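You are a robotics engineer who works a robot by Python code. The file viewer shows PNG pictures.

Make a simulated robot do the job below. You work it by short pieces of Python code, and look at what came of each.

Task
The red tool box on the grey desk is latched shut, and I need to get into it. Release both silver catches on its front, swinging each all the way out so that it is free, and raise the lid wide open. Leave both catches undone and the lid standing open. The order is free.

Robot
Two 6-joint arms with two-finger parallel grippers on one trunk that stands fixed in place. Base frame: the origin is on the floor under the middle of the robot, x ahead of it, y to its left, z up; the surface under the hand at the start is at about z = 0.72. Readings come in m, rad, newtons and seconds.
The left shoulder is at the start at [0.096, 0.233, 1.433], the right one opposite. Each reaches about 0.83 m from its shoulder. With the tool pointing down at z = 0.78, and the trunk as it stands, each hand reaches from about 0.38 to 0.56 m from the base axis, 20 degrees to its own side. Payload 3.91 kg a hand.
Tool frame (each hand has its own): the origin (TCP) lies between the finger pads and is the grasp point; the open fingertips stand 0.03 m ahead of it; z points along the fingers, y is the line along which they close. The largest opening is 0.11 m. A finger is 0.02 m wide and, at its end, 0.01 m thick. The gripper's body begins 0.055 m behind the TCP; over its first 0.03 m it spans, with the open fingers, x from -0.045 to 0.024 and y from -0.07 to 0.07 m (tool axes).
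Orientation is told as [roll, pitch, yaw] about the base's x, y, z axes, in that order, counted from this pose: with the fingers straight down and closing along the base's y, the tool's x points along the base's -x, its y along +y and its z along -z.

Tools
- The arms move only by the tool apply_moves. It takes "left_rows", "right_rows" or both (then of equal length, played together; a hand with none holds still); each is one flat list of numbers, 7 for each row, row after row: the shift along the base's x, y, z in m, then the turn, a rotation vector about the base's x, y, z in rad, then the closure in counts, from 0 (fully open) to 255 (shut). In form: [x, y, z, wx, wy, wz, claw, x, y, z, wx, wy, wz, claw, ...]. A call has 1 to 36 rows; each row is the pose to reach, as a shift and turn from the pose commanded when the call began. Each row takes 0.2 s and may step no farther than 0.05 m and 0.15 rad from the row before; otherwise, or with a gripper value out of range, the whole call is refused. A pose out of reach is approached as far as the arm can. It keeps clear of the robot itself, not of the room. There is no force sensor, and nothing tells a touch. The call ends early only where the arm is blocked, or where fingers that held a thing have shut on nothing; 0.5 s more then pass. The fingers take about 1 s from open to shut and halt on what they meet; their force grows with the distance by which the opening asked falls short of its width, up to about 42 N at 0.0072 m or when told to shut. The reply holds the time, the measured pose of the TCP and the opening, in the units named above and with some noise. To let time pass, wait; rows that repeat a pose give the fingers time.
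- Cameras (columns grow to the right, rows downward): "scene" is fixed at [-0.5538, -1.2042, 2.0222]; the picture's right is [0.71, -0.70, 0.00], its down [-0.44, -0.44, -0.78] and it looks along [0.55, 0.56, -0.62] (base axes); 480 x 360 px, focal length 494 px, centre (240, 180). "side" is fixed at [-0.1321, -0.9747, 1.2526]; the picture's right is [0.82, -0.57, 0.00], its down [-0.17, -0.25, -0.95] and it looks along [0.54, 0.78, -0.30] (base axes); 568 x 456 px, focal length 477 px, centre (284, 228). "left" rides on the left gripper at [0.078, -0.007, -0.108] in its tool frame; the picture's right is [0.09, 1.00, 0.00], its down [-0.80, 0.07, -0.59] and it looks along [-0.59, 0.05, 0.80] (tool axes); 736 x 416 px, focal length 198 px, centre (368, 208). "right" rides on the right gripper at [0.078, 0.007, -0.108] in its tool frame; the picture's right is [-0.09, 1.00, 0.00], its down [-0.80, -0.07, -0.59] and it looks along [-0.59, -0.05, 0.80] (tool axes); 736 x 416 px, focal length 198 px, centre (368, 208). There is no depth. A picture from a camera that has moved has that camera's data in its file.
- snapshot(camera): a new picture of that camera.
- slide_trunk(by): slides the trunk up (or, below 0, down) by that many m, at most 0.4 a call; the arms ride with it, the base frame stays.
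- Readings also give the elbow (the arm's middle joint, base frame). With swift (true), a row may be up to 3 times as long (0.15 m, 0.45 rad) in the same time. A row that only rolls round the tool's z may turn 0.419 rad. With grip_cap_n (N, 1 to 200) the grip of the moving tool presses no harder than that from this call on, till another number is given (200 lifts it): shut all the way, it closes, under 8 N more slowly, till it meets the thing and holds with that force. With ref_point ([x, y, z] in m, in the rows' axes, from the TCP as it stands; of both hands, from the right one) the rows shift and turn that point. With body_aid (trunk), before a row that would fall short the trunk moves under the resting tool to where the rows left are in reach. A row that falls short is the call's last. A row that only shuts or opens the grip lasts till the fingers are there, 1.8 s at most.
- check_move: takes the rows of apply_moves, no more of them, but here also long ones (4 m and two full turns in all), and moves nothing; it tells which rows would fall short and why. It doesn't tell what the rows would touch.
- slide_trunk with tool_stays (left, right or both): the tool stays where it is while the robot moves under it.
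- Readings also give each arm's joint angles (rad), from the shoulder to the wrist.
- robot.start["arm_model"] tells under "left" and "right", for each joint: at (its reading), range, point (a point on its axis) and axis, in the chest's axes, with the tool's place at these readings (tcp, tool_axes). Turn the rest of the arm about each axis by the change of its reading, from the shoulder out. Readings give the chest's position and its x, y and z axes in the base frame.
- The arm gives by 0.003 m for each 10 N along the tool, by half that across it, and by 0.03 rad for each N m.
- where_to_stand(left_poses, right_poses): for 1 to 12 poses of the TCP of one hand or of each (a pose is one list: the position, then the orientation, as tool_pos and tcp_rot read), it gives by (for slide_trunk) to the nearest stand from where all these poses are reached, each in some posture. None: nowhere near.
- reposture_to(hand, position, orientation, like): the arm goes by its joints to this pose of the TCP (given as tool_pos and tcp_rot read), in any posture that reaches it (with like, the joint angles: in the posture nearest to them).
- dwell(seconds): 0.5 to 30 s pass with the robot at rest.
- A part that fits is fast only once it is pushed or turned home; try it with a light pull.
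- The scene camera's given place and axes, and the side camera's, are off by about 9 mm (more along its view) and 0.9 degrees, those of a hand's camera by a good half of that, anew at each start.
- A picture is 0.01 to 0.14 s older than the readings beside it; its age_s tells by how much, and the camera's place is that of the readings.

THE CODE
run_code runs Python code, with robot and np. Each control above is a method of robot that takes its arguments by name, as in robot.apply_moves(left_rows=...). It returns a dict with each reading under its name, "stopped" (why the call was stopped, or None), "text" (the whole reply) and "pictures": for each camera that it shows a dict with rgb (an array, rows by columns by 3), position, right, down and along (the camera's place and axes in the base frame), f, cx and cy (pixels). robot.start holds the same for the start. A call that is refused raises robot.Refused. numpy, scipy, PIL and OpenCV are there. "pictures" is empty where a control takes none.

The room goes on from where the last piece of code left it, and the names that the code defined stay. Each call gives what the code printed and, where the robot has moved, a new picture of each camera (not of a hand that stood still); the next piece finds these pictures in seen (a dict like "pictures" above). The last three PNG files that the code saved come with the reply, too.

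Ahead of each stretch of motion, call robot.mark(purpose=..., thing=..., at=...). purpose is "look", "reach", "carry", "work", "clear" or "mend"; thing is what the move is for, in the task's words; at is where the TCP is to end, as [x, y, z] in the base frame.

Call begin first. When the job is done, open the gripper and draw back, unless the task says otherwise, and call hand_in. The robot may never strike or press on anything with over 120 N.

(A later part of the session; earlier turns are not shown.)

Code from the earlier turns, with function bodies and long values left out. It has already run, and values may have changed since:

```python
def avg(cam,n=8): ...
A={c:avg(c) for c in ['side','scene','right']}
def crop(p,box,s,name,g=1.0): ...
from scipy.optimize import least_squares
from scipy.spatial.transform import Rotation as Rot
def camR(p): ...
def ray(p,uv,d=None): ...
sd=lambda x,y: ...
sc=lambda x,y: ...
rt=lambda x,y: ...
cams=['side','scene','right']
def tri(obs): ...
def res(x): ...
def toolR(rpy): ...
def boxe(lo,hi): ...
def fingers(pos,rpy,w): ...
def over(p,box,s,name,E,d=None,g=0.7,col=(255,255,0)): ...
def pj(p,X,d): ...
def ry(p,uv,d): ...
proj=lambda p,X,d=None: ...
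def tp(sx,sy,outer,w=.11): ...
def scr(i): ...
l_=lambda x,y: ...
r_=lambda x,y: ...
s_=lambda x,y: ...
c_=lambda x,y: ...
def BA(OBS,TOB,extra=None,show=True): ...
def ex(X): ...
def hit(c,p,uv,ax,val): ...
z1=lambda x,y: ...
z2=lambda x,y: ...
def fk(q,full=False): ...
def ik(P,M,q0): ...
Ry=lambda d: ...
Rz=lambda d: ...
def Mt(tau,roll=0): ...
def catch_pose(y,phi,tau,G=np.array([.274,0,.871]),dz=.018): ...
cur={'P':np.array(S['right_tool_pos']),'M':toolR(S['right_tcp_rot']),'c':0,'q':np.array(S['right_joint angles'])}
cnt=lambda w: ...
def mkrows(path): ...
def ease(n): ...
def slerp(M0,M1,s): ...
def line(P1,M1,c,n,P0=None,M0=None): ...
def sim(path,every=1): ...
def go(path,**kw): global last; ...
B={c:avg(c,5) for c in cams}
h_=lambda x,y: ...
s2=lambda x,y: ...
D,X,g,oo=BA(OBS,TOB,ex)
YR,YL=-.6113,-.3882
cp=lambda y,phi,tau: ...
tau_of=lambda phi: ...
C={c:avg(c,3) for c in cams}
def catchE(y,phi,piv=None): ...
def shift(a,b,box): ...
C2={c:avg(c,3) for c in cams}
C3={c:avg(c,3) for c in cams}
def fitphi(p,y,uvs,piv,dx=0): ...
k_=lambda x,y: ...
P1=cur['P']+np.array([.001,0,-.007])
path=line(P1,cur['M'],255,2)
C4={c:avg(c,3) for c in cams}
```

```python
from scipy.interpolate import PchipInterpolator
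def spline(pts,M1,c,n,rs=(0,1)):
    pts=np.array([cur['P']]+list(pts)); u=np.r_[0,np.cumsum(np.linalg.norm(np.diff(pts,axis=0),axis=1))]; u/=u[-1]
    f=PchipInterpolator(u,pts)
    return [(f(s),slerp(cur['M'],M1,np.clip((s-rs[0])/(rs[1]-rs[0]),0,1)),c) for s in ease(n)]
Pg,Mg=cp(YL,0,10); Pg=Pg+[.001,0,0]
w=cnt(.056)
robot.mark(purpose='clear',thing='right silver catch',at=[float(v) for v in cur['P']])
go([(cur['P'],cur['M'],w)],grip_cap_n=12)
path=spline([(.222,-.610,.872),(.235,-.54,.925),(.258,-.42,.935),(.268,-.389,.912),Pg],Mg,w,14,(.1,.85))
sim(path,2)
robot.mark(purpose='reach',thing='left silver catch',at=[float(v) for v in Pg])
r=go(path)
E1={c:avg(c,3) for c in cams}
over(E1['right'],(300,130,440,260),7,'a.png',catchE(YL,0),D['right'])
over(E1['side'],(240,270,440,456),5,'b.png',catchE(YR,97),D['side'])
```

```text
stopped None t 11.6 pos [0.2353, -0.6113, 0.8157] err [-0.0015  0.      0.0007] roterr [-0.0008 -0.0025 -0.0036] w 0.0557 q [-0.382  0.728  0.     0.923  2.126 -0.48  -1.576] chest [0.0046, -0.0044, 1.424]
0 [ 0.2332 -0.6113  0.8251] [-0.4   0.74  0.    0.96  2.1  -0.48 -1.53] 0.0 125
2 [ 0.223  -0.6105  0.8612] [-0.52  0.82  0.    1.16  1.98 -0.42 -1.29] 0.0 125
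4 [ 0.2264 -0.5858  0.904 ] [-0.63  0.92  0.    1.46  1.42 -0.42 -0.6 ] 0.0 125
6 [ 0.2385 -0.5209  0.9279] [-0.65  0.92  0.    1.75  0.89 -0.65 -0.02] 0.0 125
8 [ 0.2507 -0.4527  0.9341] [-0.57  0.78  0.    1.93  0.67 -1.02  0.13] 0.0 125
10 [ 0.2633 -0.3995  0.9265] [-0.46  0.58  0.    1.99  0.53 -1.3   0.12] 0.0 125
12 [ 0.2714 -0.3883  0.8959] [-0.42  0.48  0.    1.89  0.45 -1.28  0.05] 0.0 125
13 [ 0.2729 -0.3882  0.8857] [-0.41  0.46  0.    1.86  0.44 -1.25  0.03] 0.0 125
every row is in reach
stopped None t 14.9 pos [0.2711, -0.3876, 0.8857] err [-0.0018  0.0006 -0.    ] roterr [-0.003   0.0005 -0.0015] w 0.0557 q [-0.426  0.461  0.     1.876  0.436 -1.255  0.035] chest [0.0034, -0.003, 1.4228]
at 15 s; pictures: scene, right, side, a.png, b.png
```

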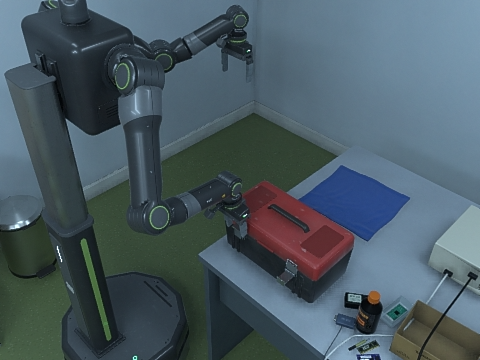

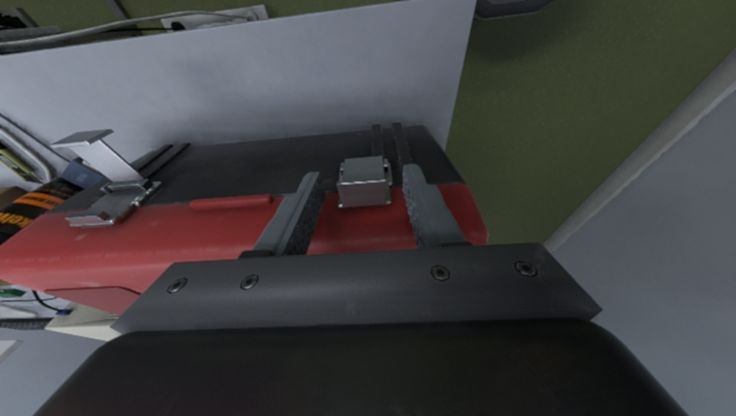

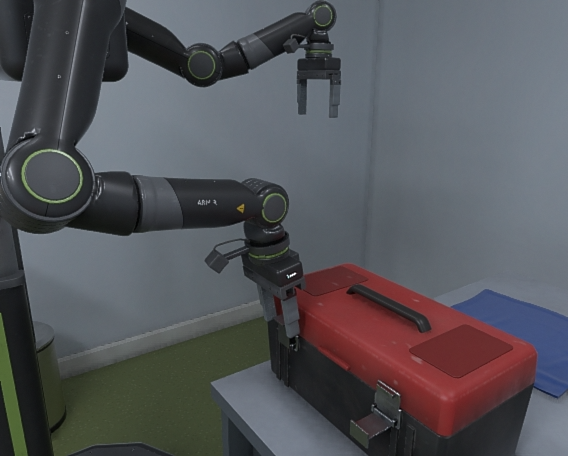

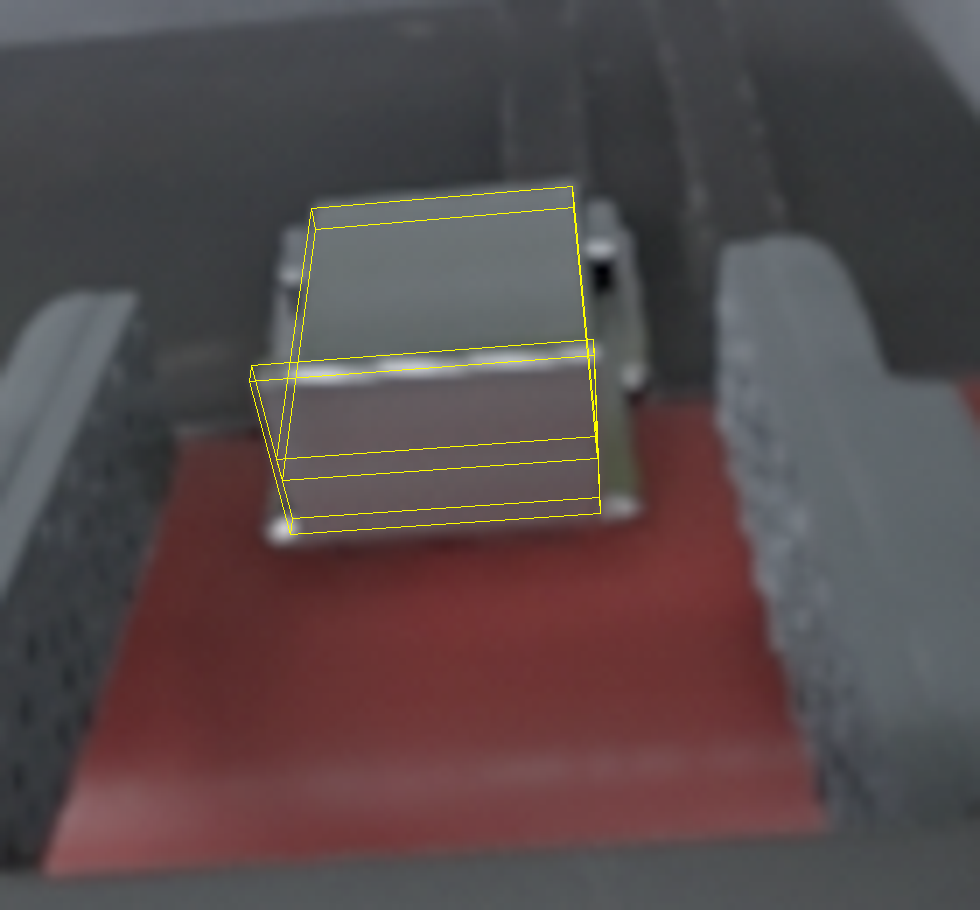

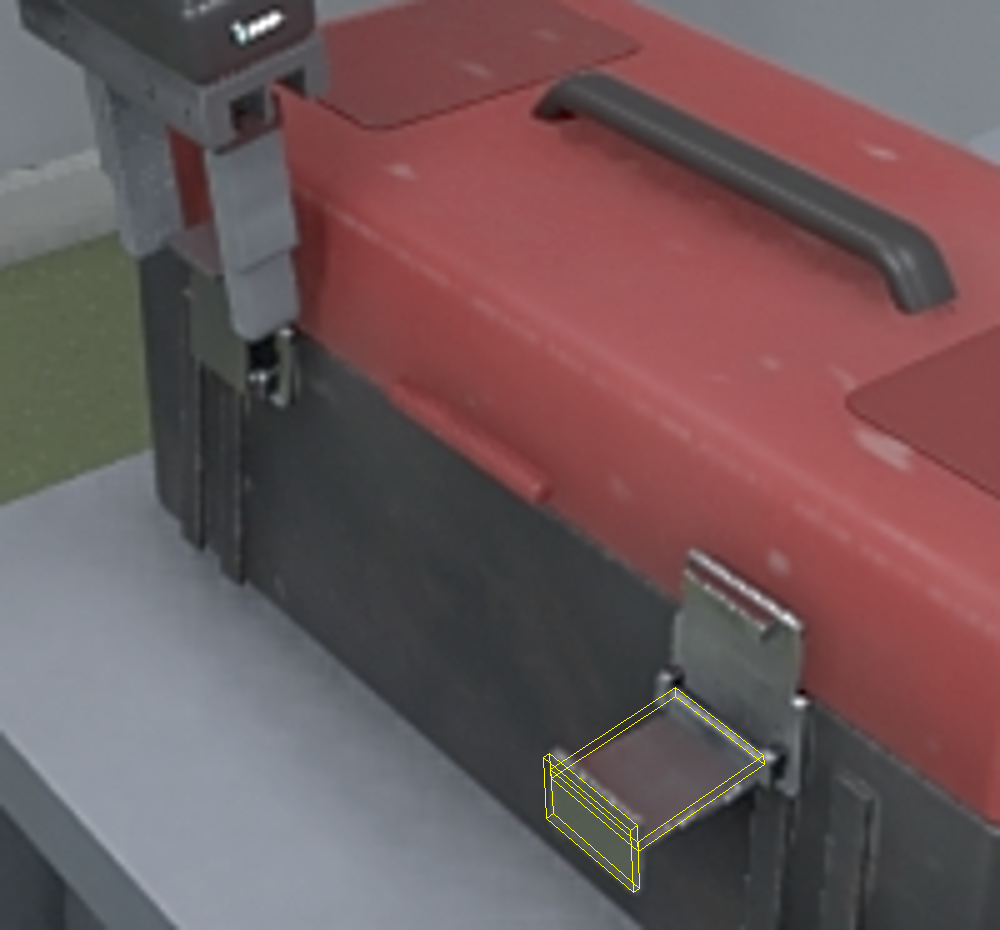

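```python
PIV=np.array([.284,0,.828]); G=np.array([.276,0,.868])
robot.mark(purpose='reach',thing='left silver catch',at=[float(v) for v in cur['P']])
r=go([(cur['P'],cur['M'],255)],grip_cap_n=11)
if 0.028<r['right_width']<0.034:
    robot.mark(purpose='work',thing='left silver catch',at=[float(v) for v in cp(YL,110,tau_of(110))[0]])
    r=go([(*cp(YL,70*s,tau_of(70*s)),255) for s in ease(8)])
    if r['stopped'] is None and r['right_width']>.028:
        r=go([(*cp(YL,70+40*s,tau_of(70+40*s)),255) for s in ease(5)],grip_cap_n=5)
E2={c:avg(c,3) for c in cams}
print('box shift px',shift(A['side'],E2['side'],(430,330,545,450)))
over(E2['right'],(300,130,440,260),7,'a.png',catchE(YL,96),D['right'])
over(E2['side'],(220,270,440,456),5,'b.png',catchE(YR,96)+catchE(YL,96),D['side'])
```

```text
stopped None t 17.0 pos [0.2715, -0.3881, 0.887] err [-0.0014  0.0001  0.0013] roterr [-0.002   0.0025 -0.0023] w 0.032 q [-0.424  0.464  0.     1.876  0.442 -1.26   0.037] chest [0.0031, -0.003, 1.4228]
stopped None t 19.2 pos [0.2329, -0.3871, 0.8528] err [-0.0025  0.0011  0.0027] roterr [-0.0009 -0.007  -0.0015] w 0.0319 q [-0.62   0.401  0.     1.772  0.466 -0.668 -0.115] chest [0.0041, -0.0026, 1.4227]
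stopped None t 20.5 pos [0.2337, -0.3871, 0.8242] err [-0.0045  0.0011  0.0031] roterr [-0.0008 -0.0005  0.0004] w 0.0319 q [-0.611  0.351  0.     1.593  0.67  -0.365 -0.384] chest [0.0039, -0.0022, 1.4227]
box shift px (array([0.4632, 0.0885], dtype=float32), 0.975)
at 21 s; pictures: scene, right, side, a.png, b.png
```

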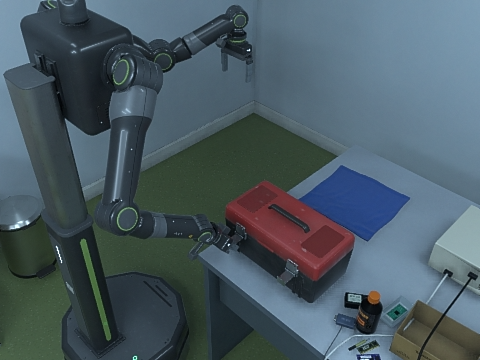

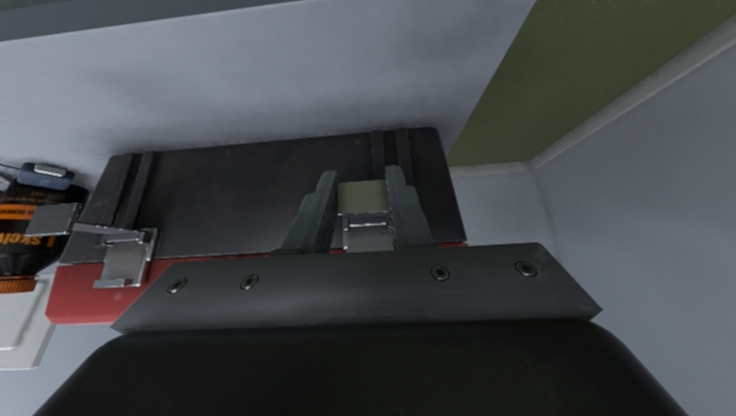

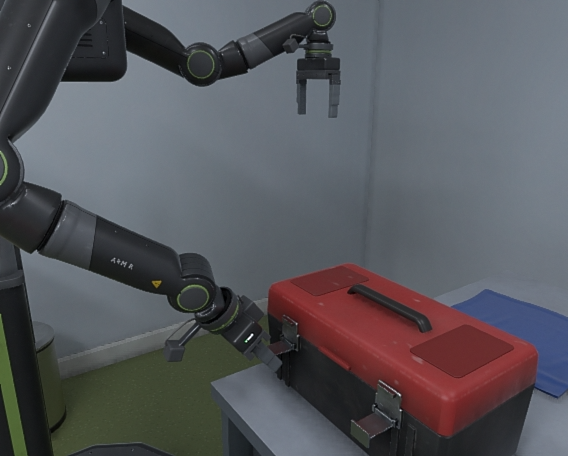

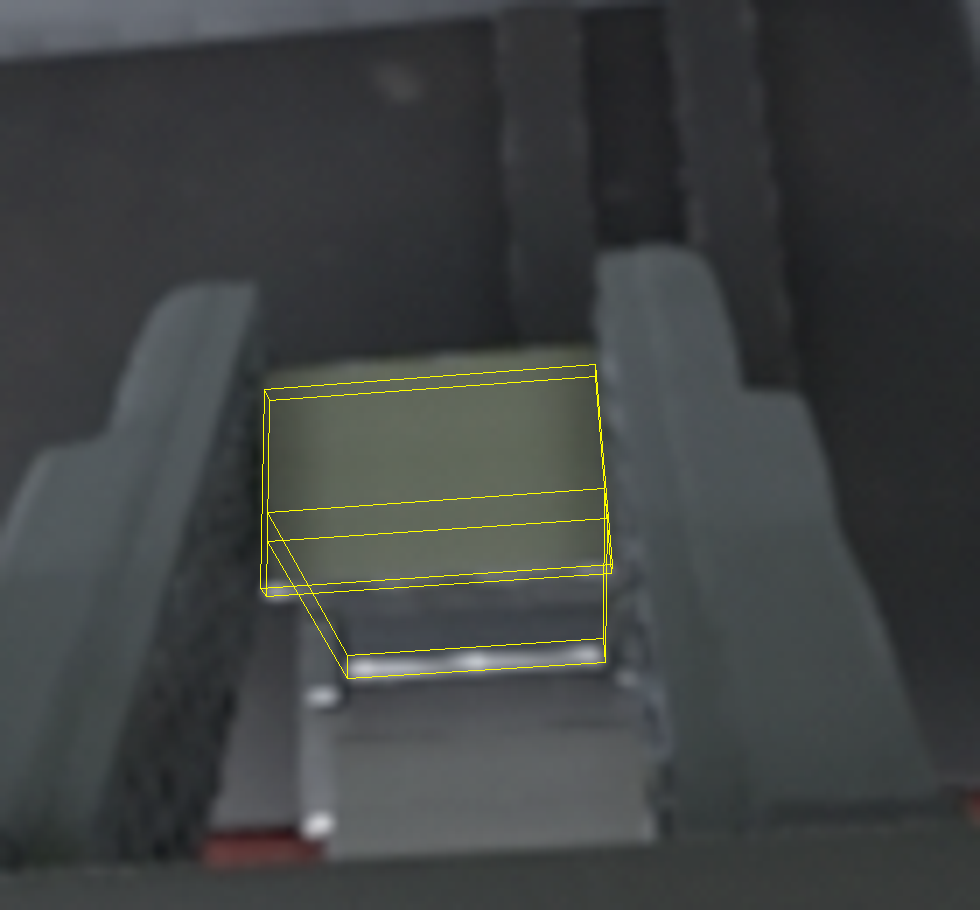

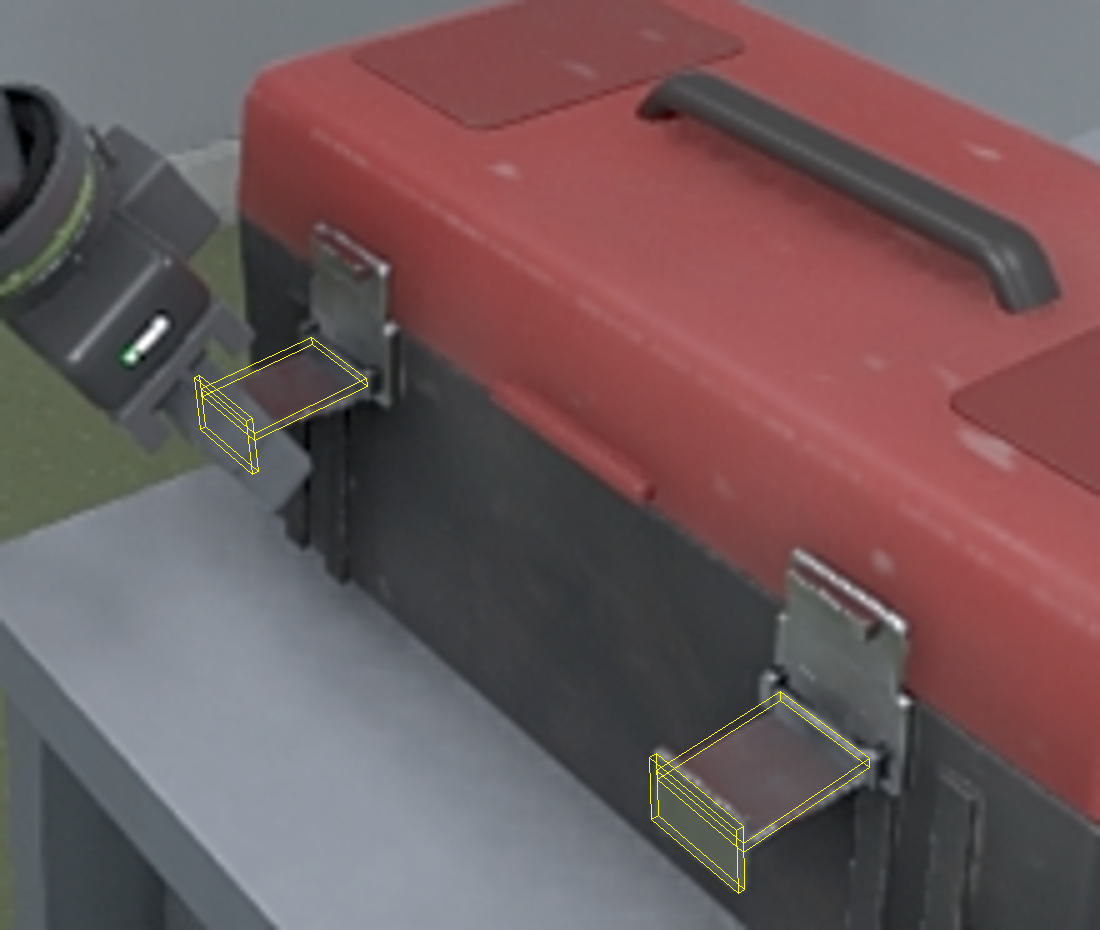

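```python
for p,y,uv in [(C3,YR,[(435,358),(440,580)]),(C4,YR,[(440,422),(445,654)]),(E2,YL,[(435,356),(440,580)])]:
    print(*fitphi(p['right'],y,[k_(*u) for u in uv],PIV,0))
t_=lambda x,y:(260+x/8,30+y/8)
print('lip outer',hit('right',A['right'],t_(715,273),2,.853),'lid front',hit('right',A['right'],t_(715,303),2,.87), hit('right',A['right'],t_(950,277),2,.85))
b_=lambda x,y:(420+x/9,125+y/9)
for xx in (.289,.291): print('lip bottom',hit('right',B['right'],b_(530,258),0,xx))
for xx in (.297,.299): print('lip root top',hit('right',B['right'],b_(540,338),0,xx),'seam',hit('right',B['right'],b_(100,325),0,xx),hit('right',C3['right'],(590+100/9,170+590/9),0,xx))
print('handle',tri([ry(A['side'],sd(560,203),D['side']),ry(A['right'],rt(650,548),D['right'])]))
print('handle foot',hit('side',A['side'],sd(688,331),2,.902),hit('side',A['side'],sd(727,318),2,.902))
E=boxe((.290,-.534,.849),(.298,-.465,.855))+boxe((.298,-.698,.849),(.50,-.302,.902))+boxe((.392,-.56,.915),(.41,-.44,.926))
over(E1['right'],(150,160,330,270),8,'a.png',E,D['right'])
over(C['right'],(420,160,600,270),8,'b.png',E,D['right'])
over(E2['side'],(250,250,550,456),4,'c.png',E,D['side'])
```

```text
[95.1346  0.0001] [-0.0567  1.348   0.0878 -0.9219]
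[97.2999  0.    ] [-0.0519  1.9862  0.0989 -1.3539]
[97.6038  0.0005] [-0.04    2.1308  0.0956 -1.3892]
lip outer [ 0.2906 -0.4991  0.853 ] lid front [ 0.296  -0.4985  0.87  ] [ 0.2962 -0.4451  0.85  ]
lip bottom [ 0.289  -0.5004  0.8515]
lip bottom [ 0.291  -0.4986  0.8485]
lip root top [ 0.297  -0.4981  0.8548] seam [ 0.297  -0.5428  0.8456] [ 0.297  -0.422   0.8467]
lip root top [ 0.299  -0.4964  0.852 ] seam [ 0.299  -0.5419  0.8427] [ 0.299  -0.42    0.8466]
handle [ 0.4018 -0.5009  0.9173]
handle foot [ 0.3903 -0.5796  0.902 ] [ 0.4096 -0.5814  0.902 ]
at 21 s; pictures: a.png, b.png, c.png
```

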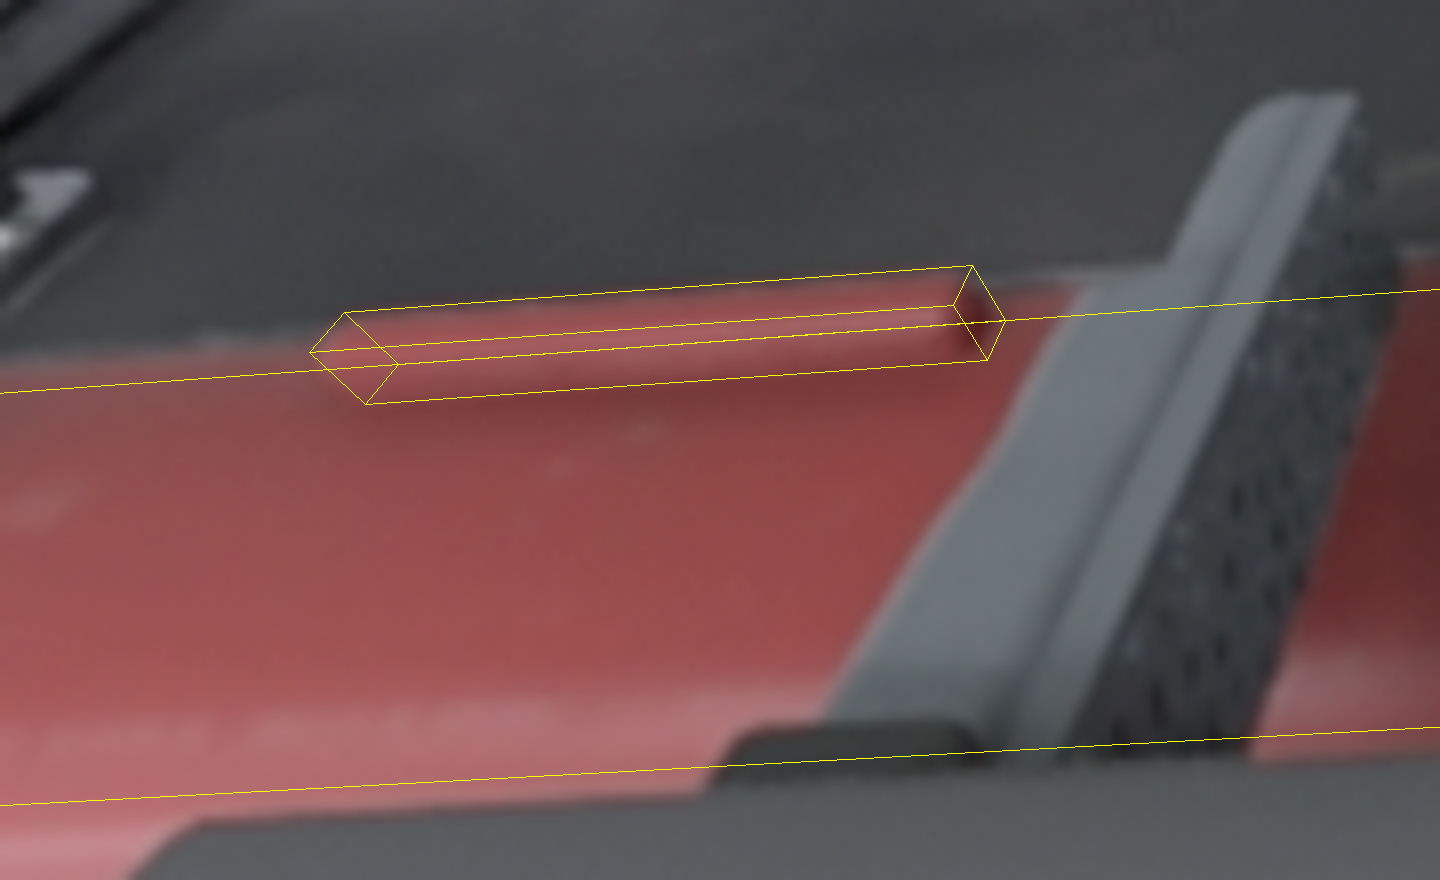

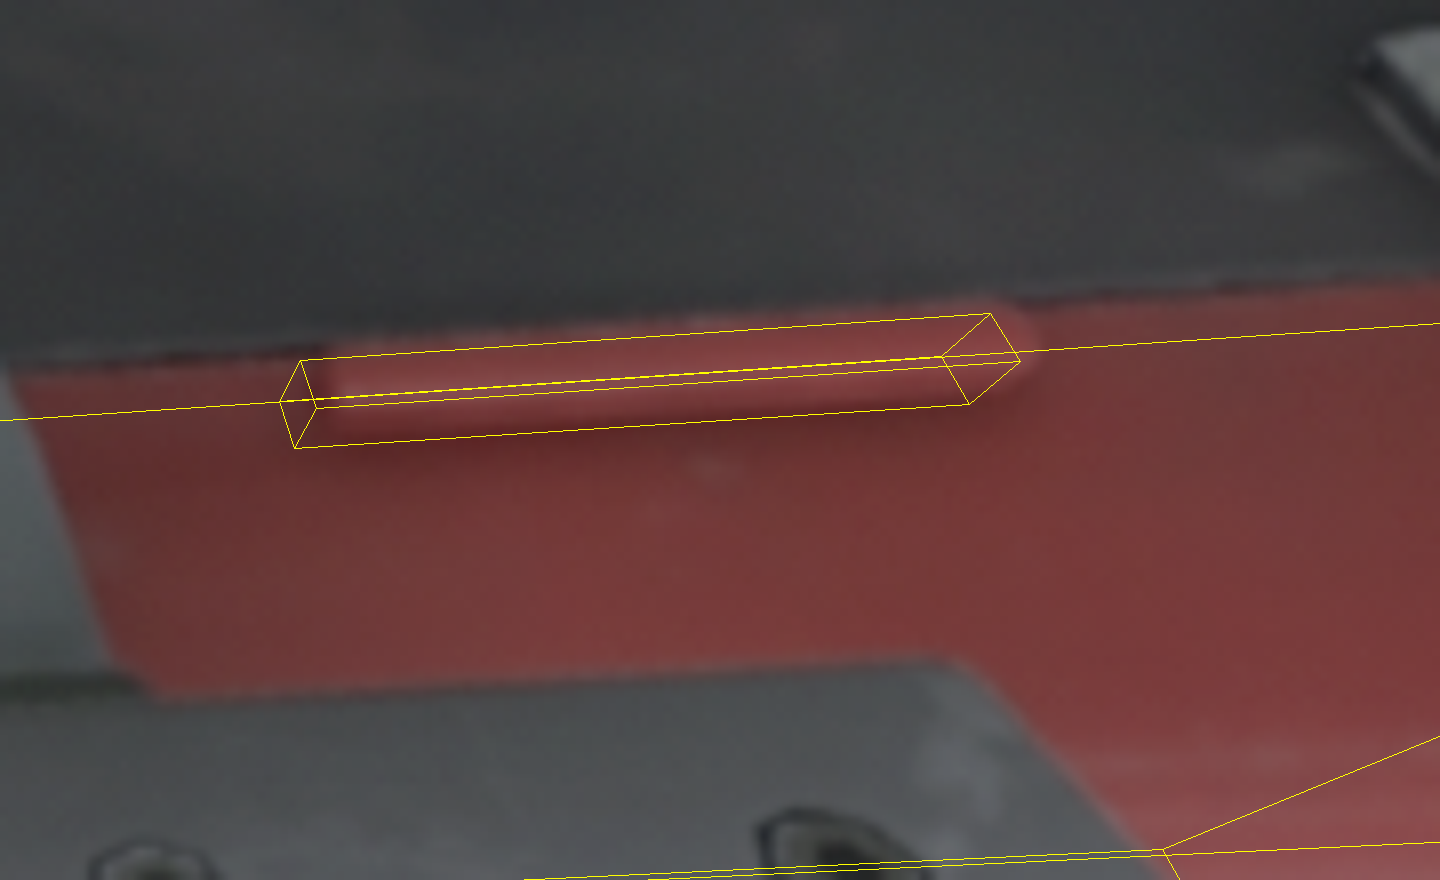

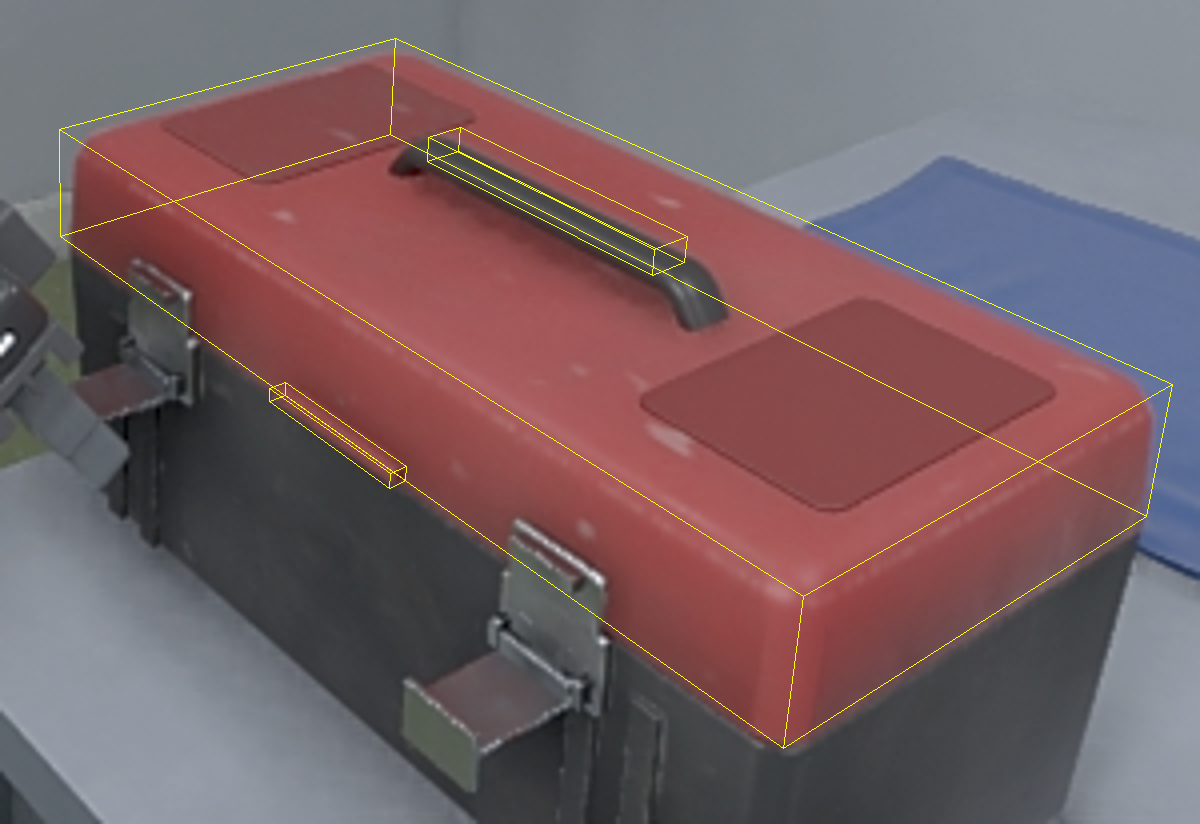

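```python
import itertools
def grid(lo_,hi_,st=.005):
    ax=[np.linspace(a,b,max(2,int(abs(b-a)/st)+1)) for a,b in zip(lo_,hi_)]; return np.array(list(itertools.product(*ax)))
def hand(w):
    L=[grid((-.01,s*w/2,0),(.01,s*(w/2+.01),.028)) for s in (1,-1)]+[grid((-.012,s*w/2,-.055),(.012,s*(w/2+.016),0)) for s in (1,-1)]
    return np.vstack(L+[grid((-.045,-.07,-.11),(.024,.07,-.055),.01),grid((.06,-.02,-.14),(.1,.03,-.09),.01)])
def sdb(Q,lo_,hi_):
    d=np.maximum(np.array(lo_)-Q,Q-np.array(hi_)); return (np.linalg.norm(np.maximum(d,0),axis=1)+np.minimum(d.max(1),0)).min()
HG=np.array([.504,-.5,.8465])
def clear(P_,M_,w,th=0):
    Q=P_+hand(w)@M_.T; QL=HG+(Q-HG)@Ry(th)
    return np.array([sdb(Q,(.2965,-.7,.72),(.504,-.3,.8465)),sdb(QL,(.2965,-.7,.8465),(.504,-.3,.902)),sdb(QL,(.2905,-.534,.849),(.2965,-.465,.855)),sdb(QL,(.39,-.582,.9),(.411,-.418,.924)),min(sdb(Q,(.24,y-.017,.805),(.3,y+.017,.833)) for y in (YL,YR))])
YM=-.505
def lip_pose(tip,tau,w=.11):
    M=Mt(tau,90); return np.array([tip[0],YM,tip[1]])-M[:,2]*.028+M[:,1]*w/2,M
Pl,Ml=lip_pose((.284,.841),50)
pathA=spline([(.222,-.392,.865),(.232,-.44,.90),(.265,-.495,.908),Pl],Ml,0,18,(.06,1))
for i in range(3): pathA[i]=(pathA[i][0],pathA[i][1],cnt(.056))
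sim(pathA)
Mp=cur['M']
for P_,M_,c in pathA: print(clear(P_,M_,.11),clear(P_,M_,.056),round(Rot.from_matrix(M_@Mp.T).magnitude(),3)); Mp=M_
```

```text
0 [ 0.2359 -0.3882  0.8255] [-0.6   0.35  0.    1.59  0.67 -0.37 -0.38] 0.0 125
1 [ 0.2326 -0.3884  0.8322] [-0.62  0.36  0.    1.62  0.65 -0.38 -0.36] 0.0 125
2 [ 0.2285 -0.3889  0.8409] [-0.65  0.37  0.    1.65  0.66 -0.38 -0.3 ] 0.0 125
3 [ 0.2247 -0.3899  0.8509] [-0.67  0.39  0.    1.69  0.68 -0.38 -0.21] 0.0 0
4 [ 0.2222 -0.3913  0.8613] [-0.69  0.41  0.    1.72  0.71 -0.37 -0.11] 0.0 0
5 [ 0.2223 -0.3949  0.8716] [-0.71  0.44  0.    1.75  0.74 -0.37 -0.  ] 0.0 0
6 [ 0.2241 -0.4055  0.8825] [-0.72  0.48  0.    1.76  0.8  -0.35  0.12] 0.0 0
7 [ 0.2272 -0.4208  0.8923] [-0.72  0.54  0.    1.76  0.88 -0.32  0.22] 0.0 0
8 [ 0.2311 -0.4368  0.8991] [-0.72  0.59  0.    1.74  0.99 -0.28  0.29] 0.0 0
9 [ 0.236  -0.4514  0.9025] [-0.72  0.63  0.    1.71  1.12 -0.25  0.33] 0.0 0
10 [ 0.243  -0.4672  0.9051] [-0.7   0.66  0.    1.68  1.27 -0.23  0.34] 0.0 0
11 [ 0.2515 -0.4813  0.907 ] [-0.68  0.69  0.    1.64  1.42 -0.21  0.34] 0.0 0
12 [ 0.2603 -0.4915  0.9079] [-0.66  0.71  0.    1.61  1.51 -0.21  0.37] 0.0 0
13 [ 0.269  -0.4972  0.9078] [-0.63  0.71  0.    1.59  1.55 -0.2   0.43] 0.0 0
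14 [ 0.2782 -0.5009  0.9062] [-0.61  0.7   0.    1.57  1.57 -0.2   0.5 ] 0.0 0
15 [ 0.2868 -0.5033  0.9042] [-0.58  0.7   0.    1.55  1.56 -0.2   0.57] 0.0 0
16 [ 0.2935 -0.5045  0.9024] [-0.57  0.69  0.    1.54  1.55 -0.2   0.63] 0.0 0
17 [ 0.2979 -0.505   0.9011] [-0.55  0.69  0.    1.53  1.54 -0.2   0.67] 0.0 0
every row is in reach
[0.0356 0.0509 0.0482 0.1519 0.038 ] [0.0356 0.0509 0.058  0.1519 0.011 ] 0.0
[0.039  0.0494 0.0476 0.1552 0.0378] [0.039  0.0494 0.0591 0.1552 0.0108] 0.0
[0.0404 0.0447 0.0487 0.1585 0.0368] [0.0414 0.0461 0.0596 0.1571 0.0098] 0.054
[0.0402 0.0405 0.0522 0.1617 0.0356] [0.0429 0.0435 0.0601 0.1581 0.009 ] 0.087
[0.0393 0.038  0.0565 0.161  0.0374] [0.0429 0.0426 0.0614 0.1554 0.0117] 0.101
[0.0417 0.033  0.0589 0.1508 0.0406] [0.0439 0.0396 0.0612 0.1481 0.0184] 0.114
[0.0485 0.0263 0.0593 0.1368 0.0453] [0.048  0.035  0.0579 0.137  0.0273] 0.123
[0.0547 0.0185 0.0601 0.1211 0.0556] [0.0534 0.0292 0.0532 0.1253 0.0402] 0.13
[0.0601 0.0166 0.0603 0.1066 0.0675] [0.0564 0.023  0.05   0.1165 0.0528] 0.133
[0.0645 0.0164 0.0589 0.0956 0.0758] [0.0565 0.0172 0.0476 0.1097 0.063 ] 0.133
[0.0615 0.0151 0.0548 0.0859 0.0845] [0.0521 0.0131 0.0429 0.1012 0.0746] 0.13
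[0.0553 0.0194 0.0488 0.0762 0.0782] [0.0462 0.0085 0.0366 0.0919 0.085 ] 0.123
[0.0481 0.0234 0.0417 0.067  0.0737] [0.0397 0.0044 0.0298 0.0827 0.0875] 0.114
[0.0404 0.0257 0.0342 0.0584 0.0734] [0.033  0.006  0.0228 0.074  0.0846] 0.101
[0.0316 0.0259 0.0256 0.0493 0.0741] [0.0249 0.0057 0.015  0.0649 0.0828] 0.087
[0.0234 0.0235 0.0179 0.041  0.0753] [0.0168 0.0046 0.007  0.0567 0.0787] 0.07
[0.0168 0.0173 0.0126 0.0345 0.0749] [ 0.0107 -0.0006  0.0003  0.0503  0.0749] 0.052
[0.0125 0.0137 0.0103 0.0302 0.0728] [ 0.0077 -0.0049 -0.001   0.0462  0.0728] 0.033
at 21 s; pictures: scene, side
```

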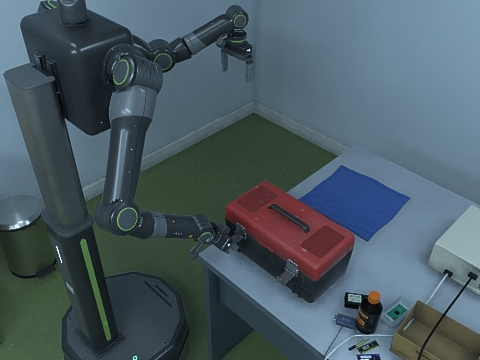

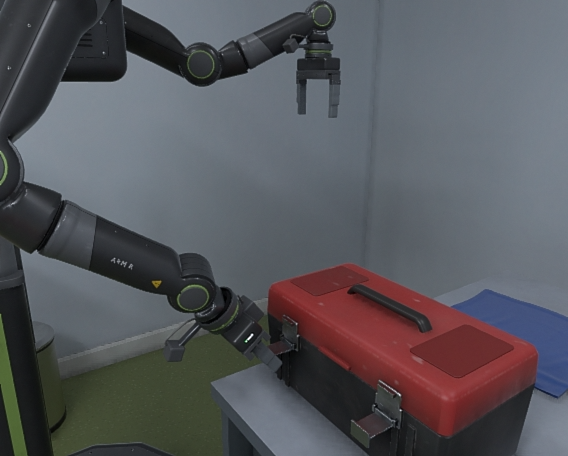

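```python
YM=-.510
Pl,Ml=lip_pose((.286,.841),49)
robot.mark(purpose='clear',thing='left silver catch',at=[float(v) for v in cur['P']])
go([(cur['P'],cur['M'],cnt(.056))],grip_cap_n=20)
pathA=spline([(.222,-.392,.865),(.230,-.44,.90),(.265,-.498,.908),Pl],Ml,0,17,(.05,1))
robot.mark(purpose='reach',thing='lid of the tool box',at=[float(v) for v in lip_pose((.297,.841),49)[0]])
r=go(pathA)
F1={c:avg(c,4) for c in cams}
def lidE(th=0,hg=None):
    hg=HG if hg is None else hg
    E=boxe((.2905,-.534,.849),(.2965,-.465,.855))+boxe((.2965,-.698,.8465),(.504,-.302,.902))
    return [(hg+Ry(th)@(a-hg),hg+Ry(th)@(b-hg)) for a,b in E]
fe=lambda r:fingers(np.array(r['right_tool_pos'])-.002*toolR(r['right_tcp_rot'])[:,2],r['right_tcp_rot'],r['right_width'])
tipof=lambda r:np.array(r['right_tool_pos'])+toolR(r['right_tcp_rot'])@[0,-r['right_width']/2,.028]
print('tip',tipof(r))
over(F1['right'],(220,100,400,260),7,'a.png',lidE()[:12]+fe(r),D['right'])
over(F1['side'],(250,280,430,456),6,'b.png',fe(r),D['side'])
```

```text
stopped None t 22.2 pos [0.237, -0.3891, 0.821] err [-0.0012 -0.0009 -0.0001] roterr [ 0.0008  0.0025 -0.0004] w 0.056 q [-0.604  0.347  0.     1.583  0.674 -0.363 -0.391] chest [0.0035, -0.0018, 1.4241]
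stopped None t 26.2 pos [0.2993, -0.5096, 0.9027] err [-0.0017  0.0004  0.0018] roterr [ 0.      0.0042 -0.0002] w 0.1104 q [-0.555  0.703  0.     1.539  1.429 -0.213  0.789] chest [0.003, -0.0036, 1.4238]
tip [ 0.284  -0.5096  0.8427]
at 26 s; pictures: scene, right, side, a.png, b.png
```

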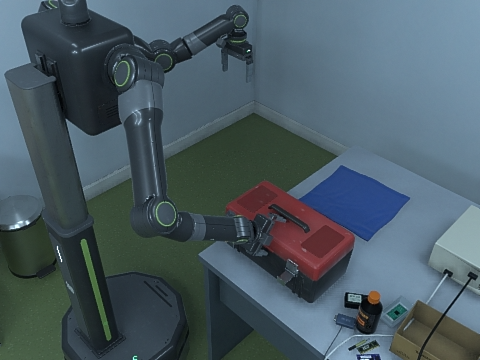

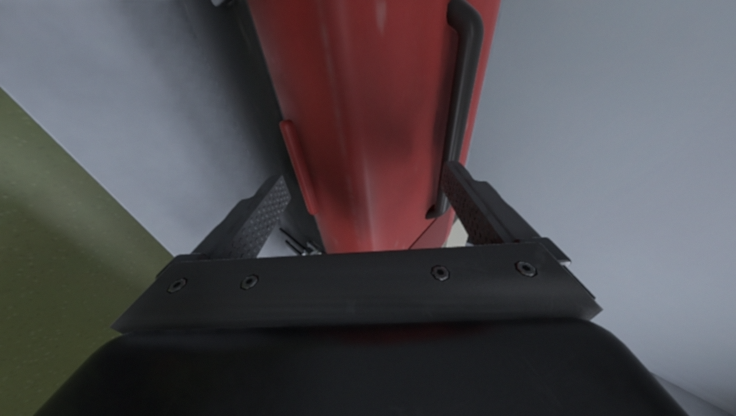

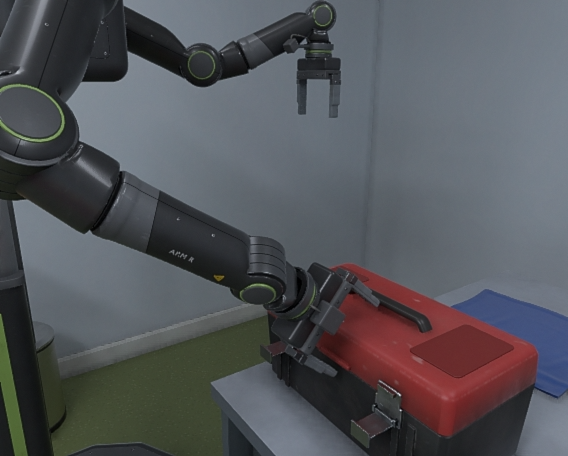

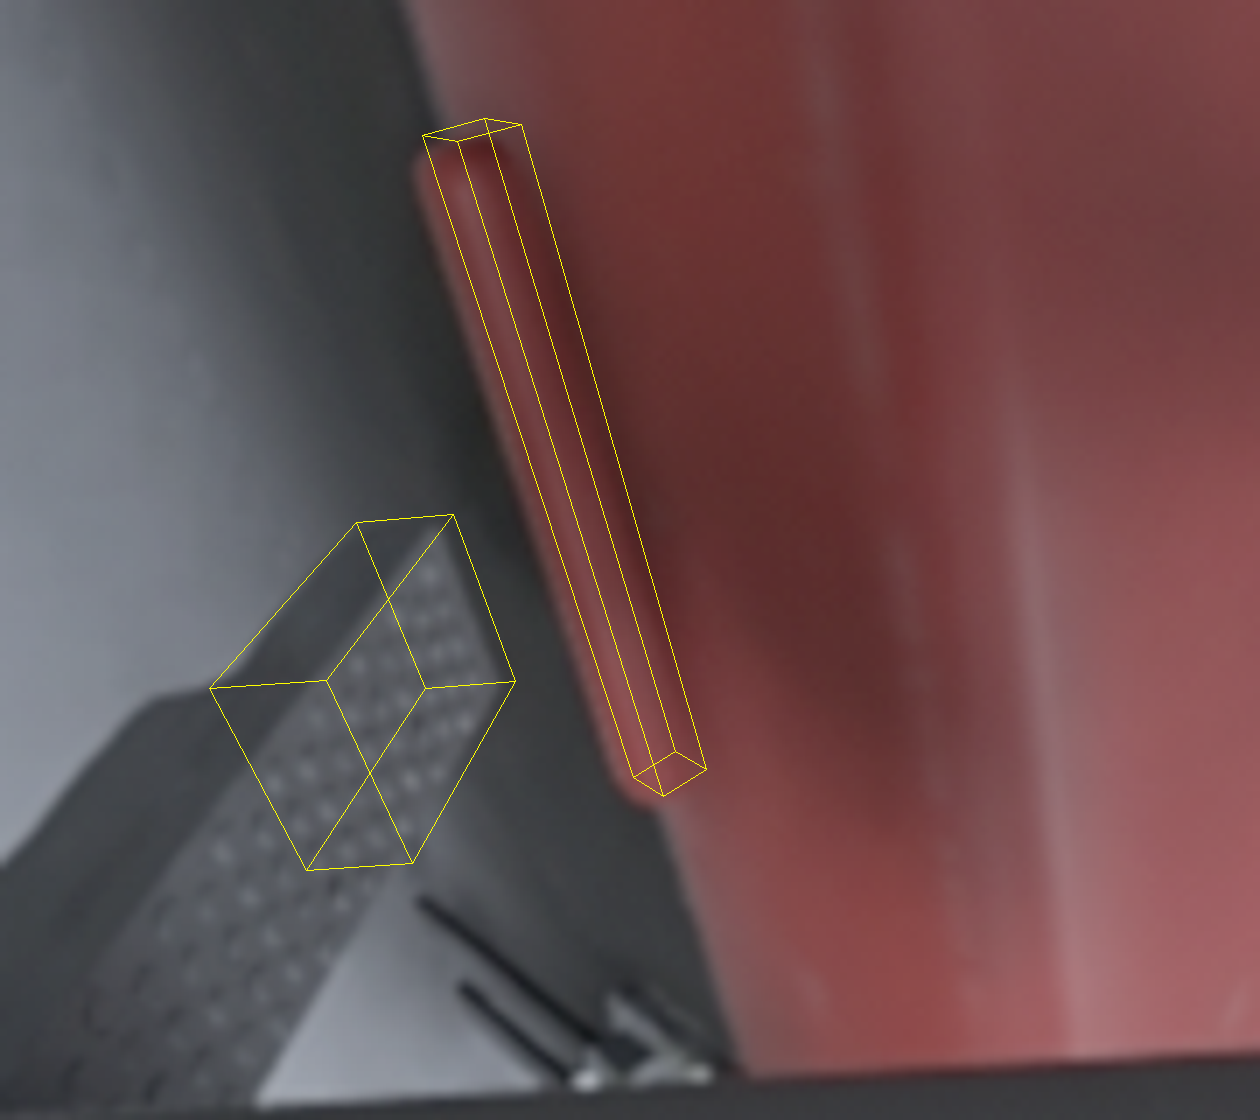

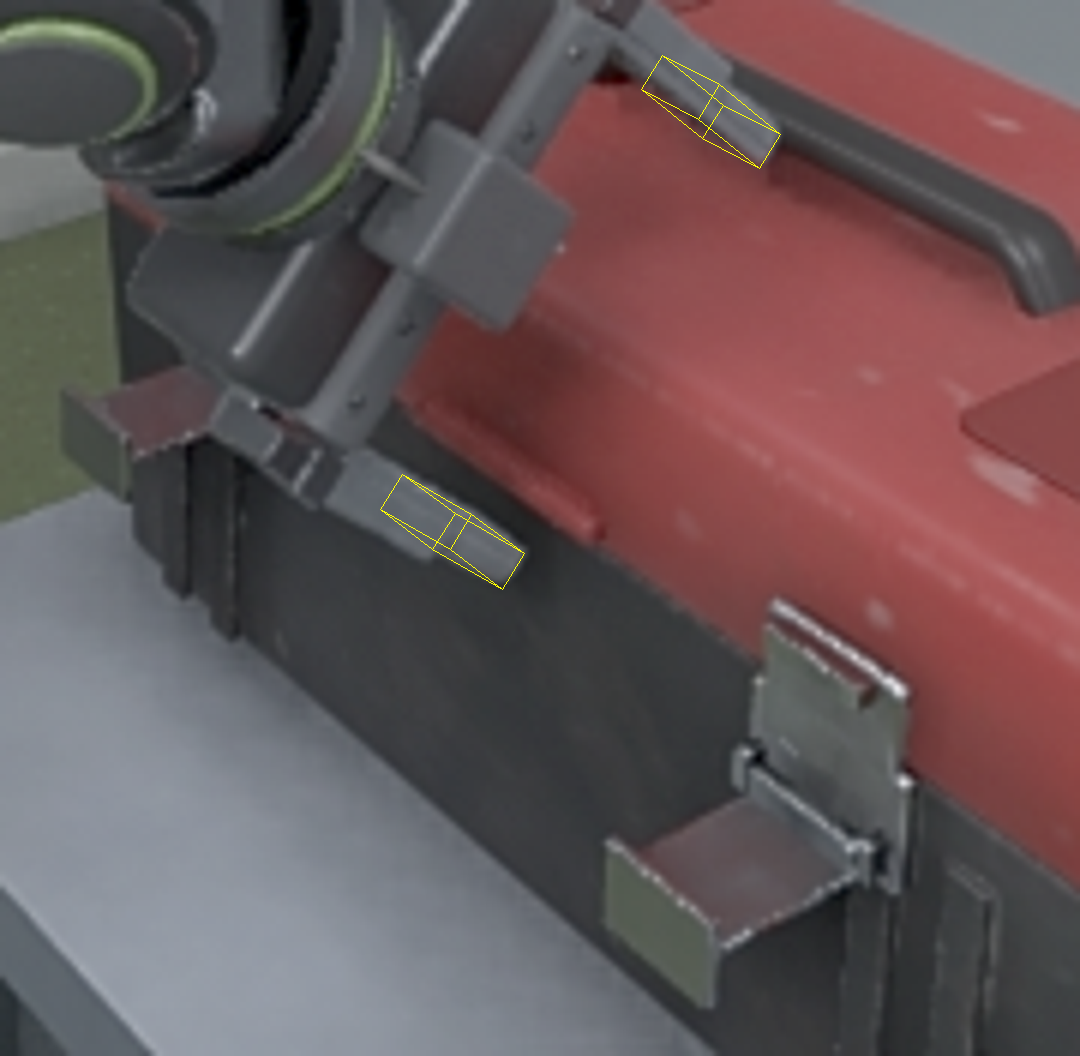

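```python
LC=np.array([.2915,YM,.8475])
def hook(th,tau,d,w=.11):
    M=Mt(tau,90); tip=HG+Ry(th)@(LC-HG)+d*M[:,2]
    return tip-M[:,2]*.028+M[:,1]*w/2,M
P1,M1=lip_pose((.2975,.836),49)
r=go(line(P1,M1,0,2)); print('tip',tipof(r))
path=[(*hook(-1.5+19.5*s,49,.008),0) for s in ease(7)]
robot.mark(purpose='work',thing='lid of the tool box',at=[float(v) for v in path[-1][0]])
r=go(path); print('tip',tipof(r))
F2={c:avg(c,4) for c in cams}
over(F2['right'],(220,100,400,260),7,'a.png',lidE(18)[:12]+fe(r),D['right'])
over(F2['side'],(250,200,560,456),4,'b.png',lidE(18),D['side'])
```

```text
stopped None t 27.0 pos [0.31, -0.5094, 0.8969] err [-0.0025  0.0006  0.001 ] roterr [-0.001   0.0072  0.0038] w 0.1104 q [-0.52   0.691  0.     1.511  1.412 -0.229  0.792] chest [0.0031, -0.0036, 1.4238]
tip [ 0.2945 -0.5095  0.837 ]
stopped None t 28.8 pos [0.3206, -0.5105, 0.9678] err [-0.0026 -0.0005  0.0001] roterr [-0.002   0.0082 -0.0002] w 0.1104 q [-0.609  0.864  0.     1.754  0.848 -0.251  1.548] chest [0.0036, -0.0026, 1.4233]
tip [ 0.305  -0.5106  0.9079]
at 29 s; pictures: scene, right, side, a.png, b.png
```

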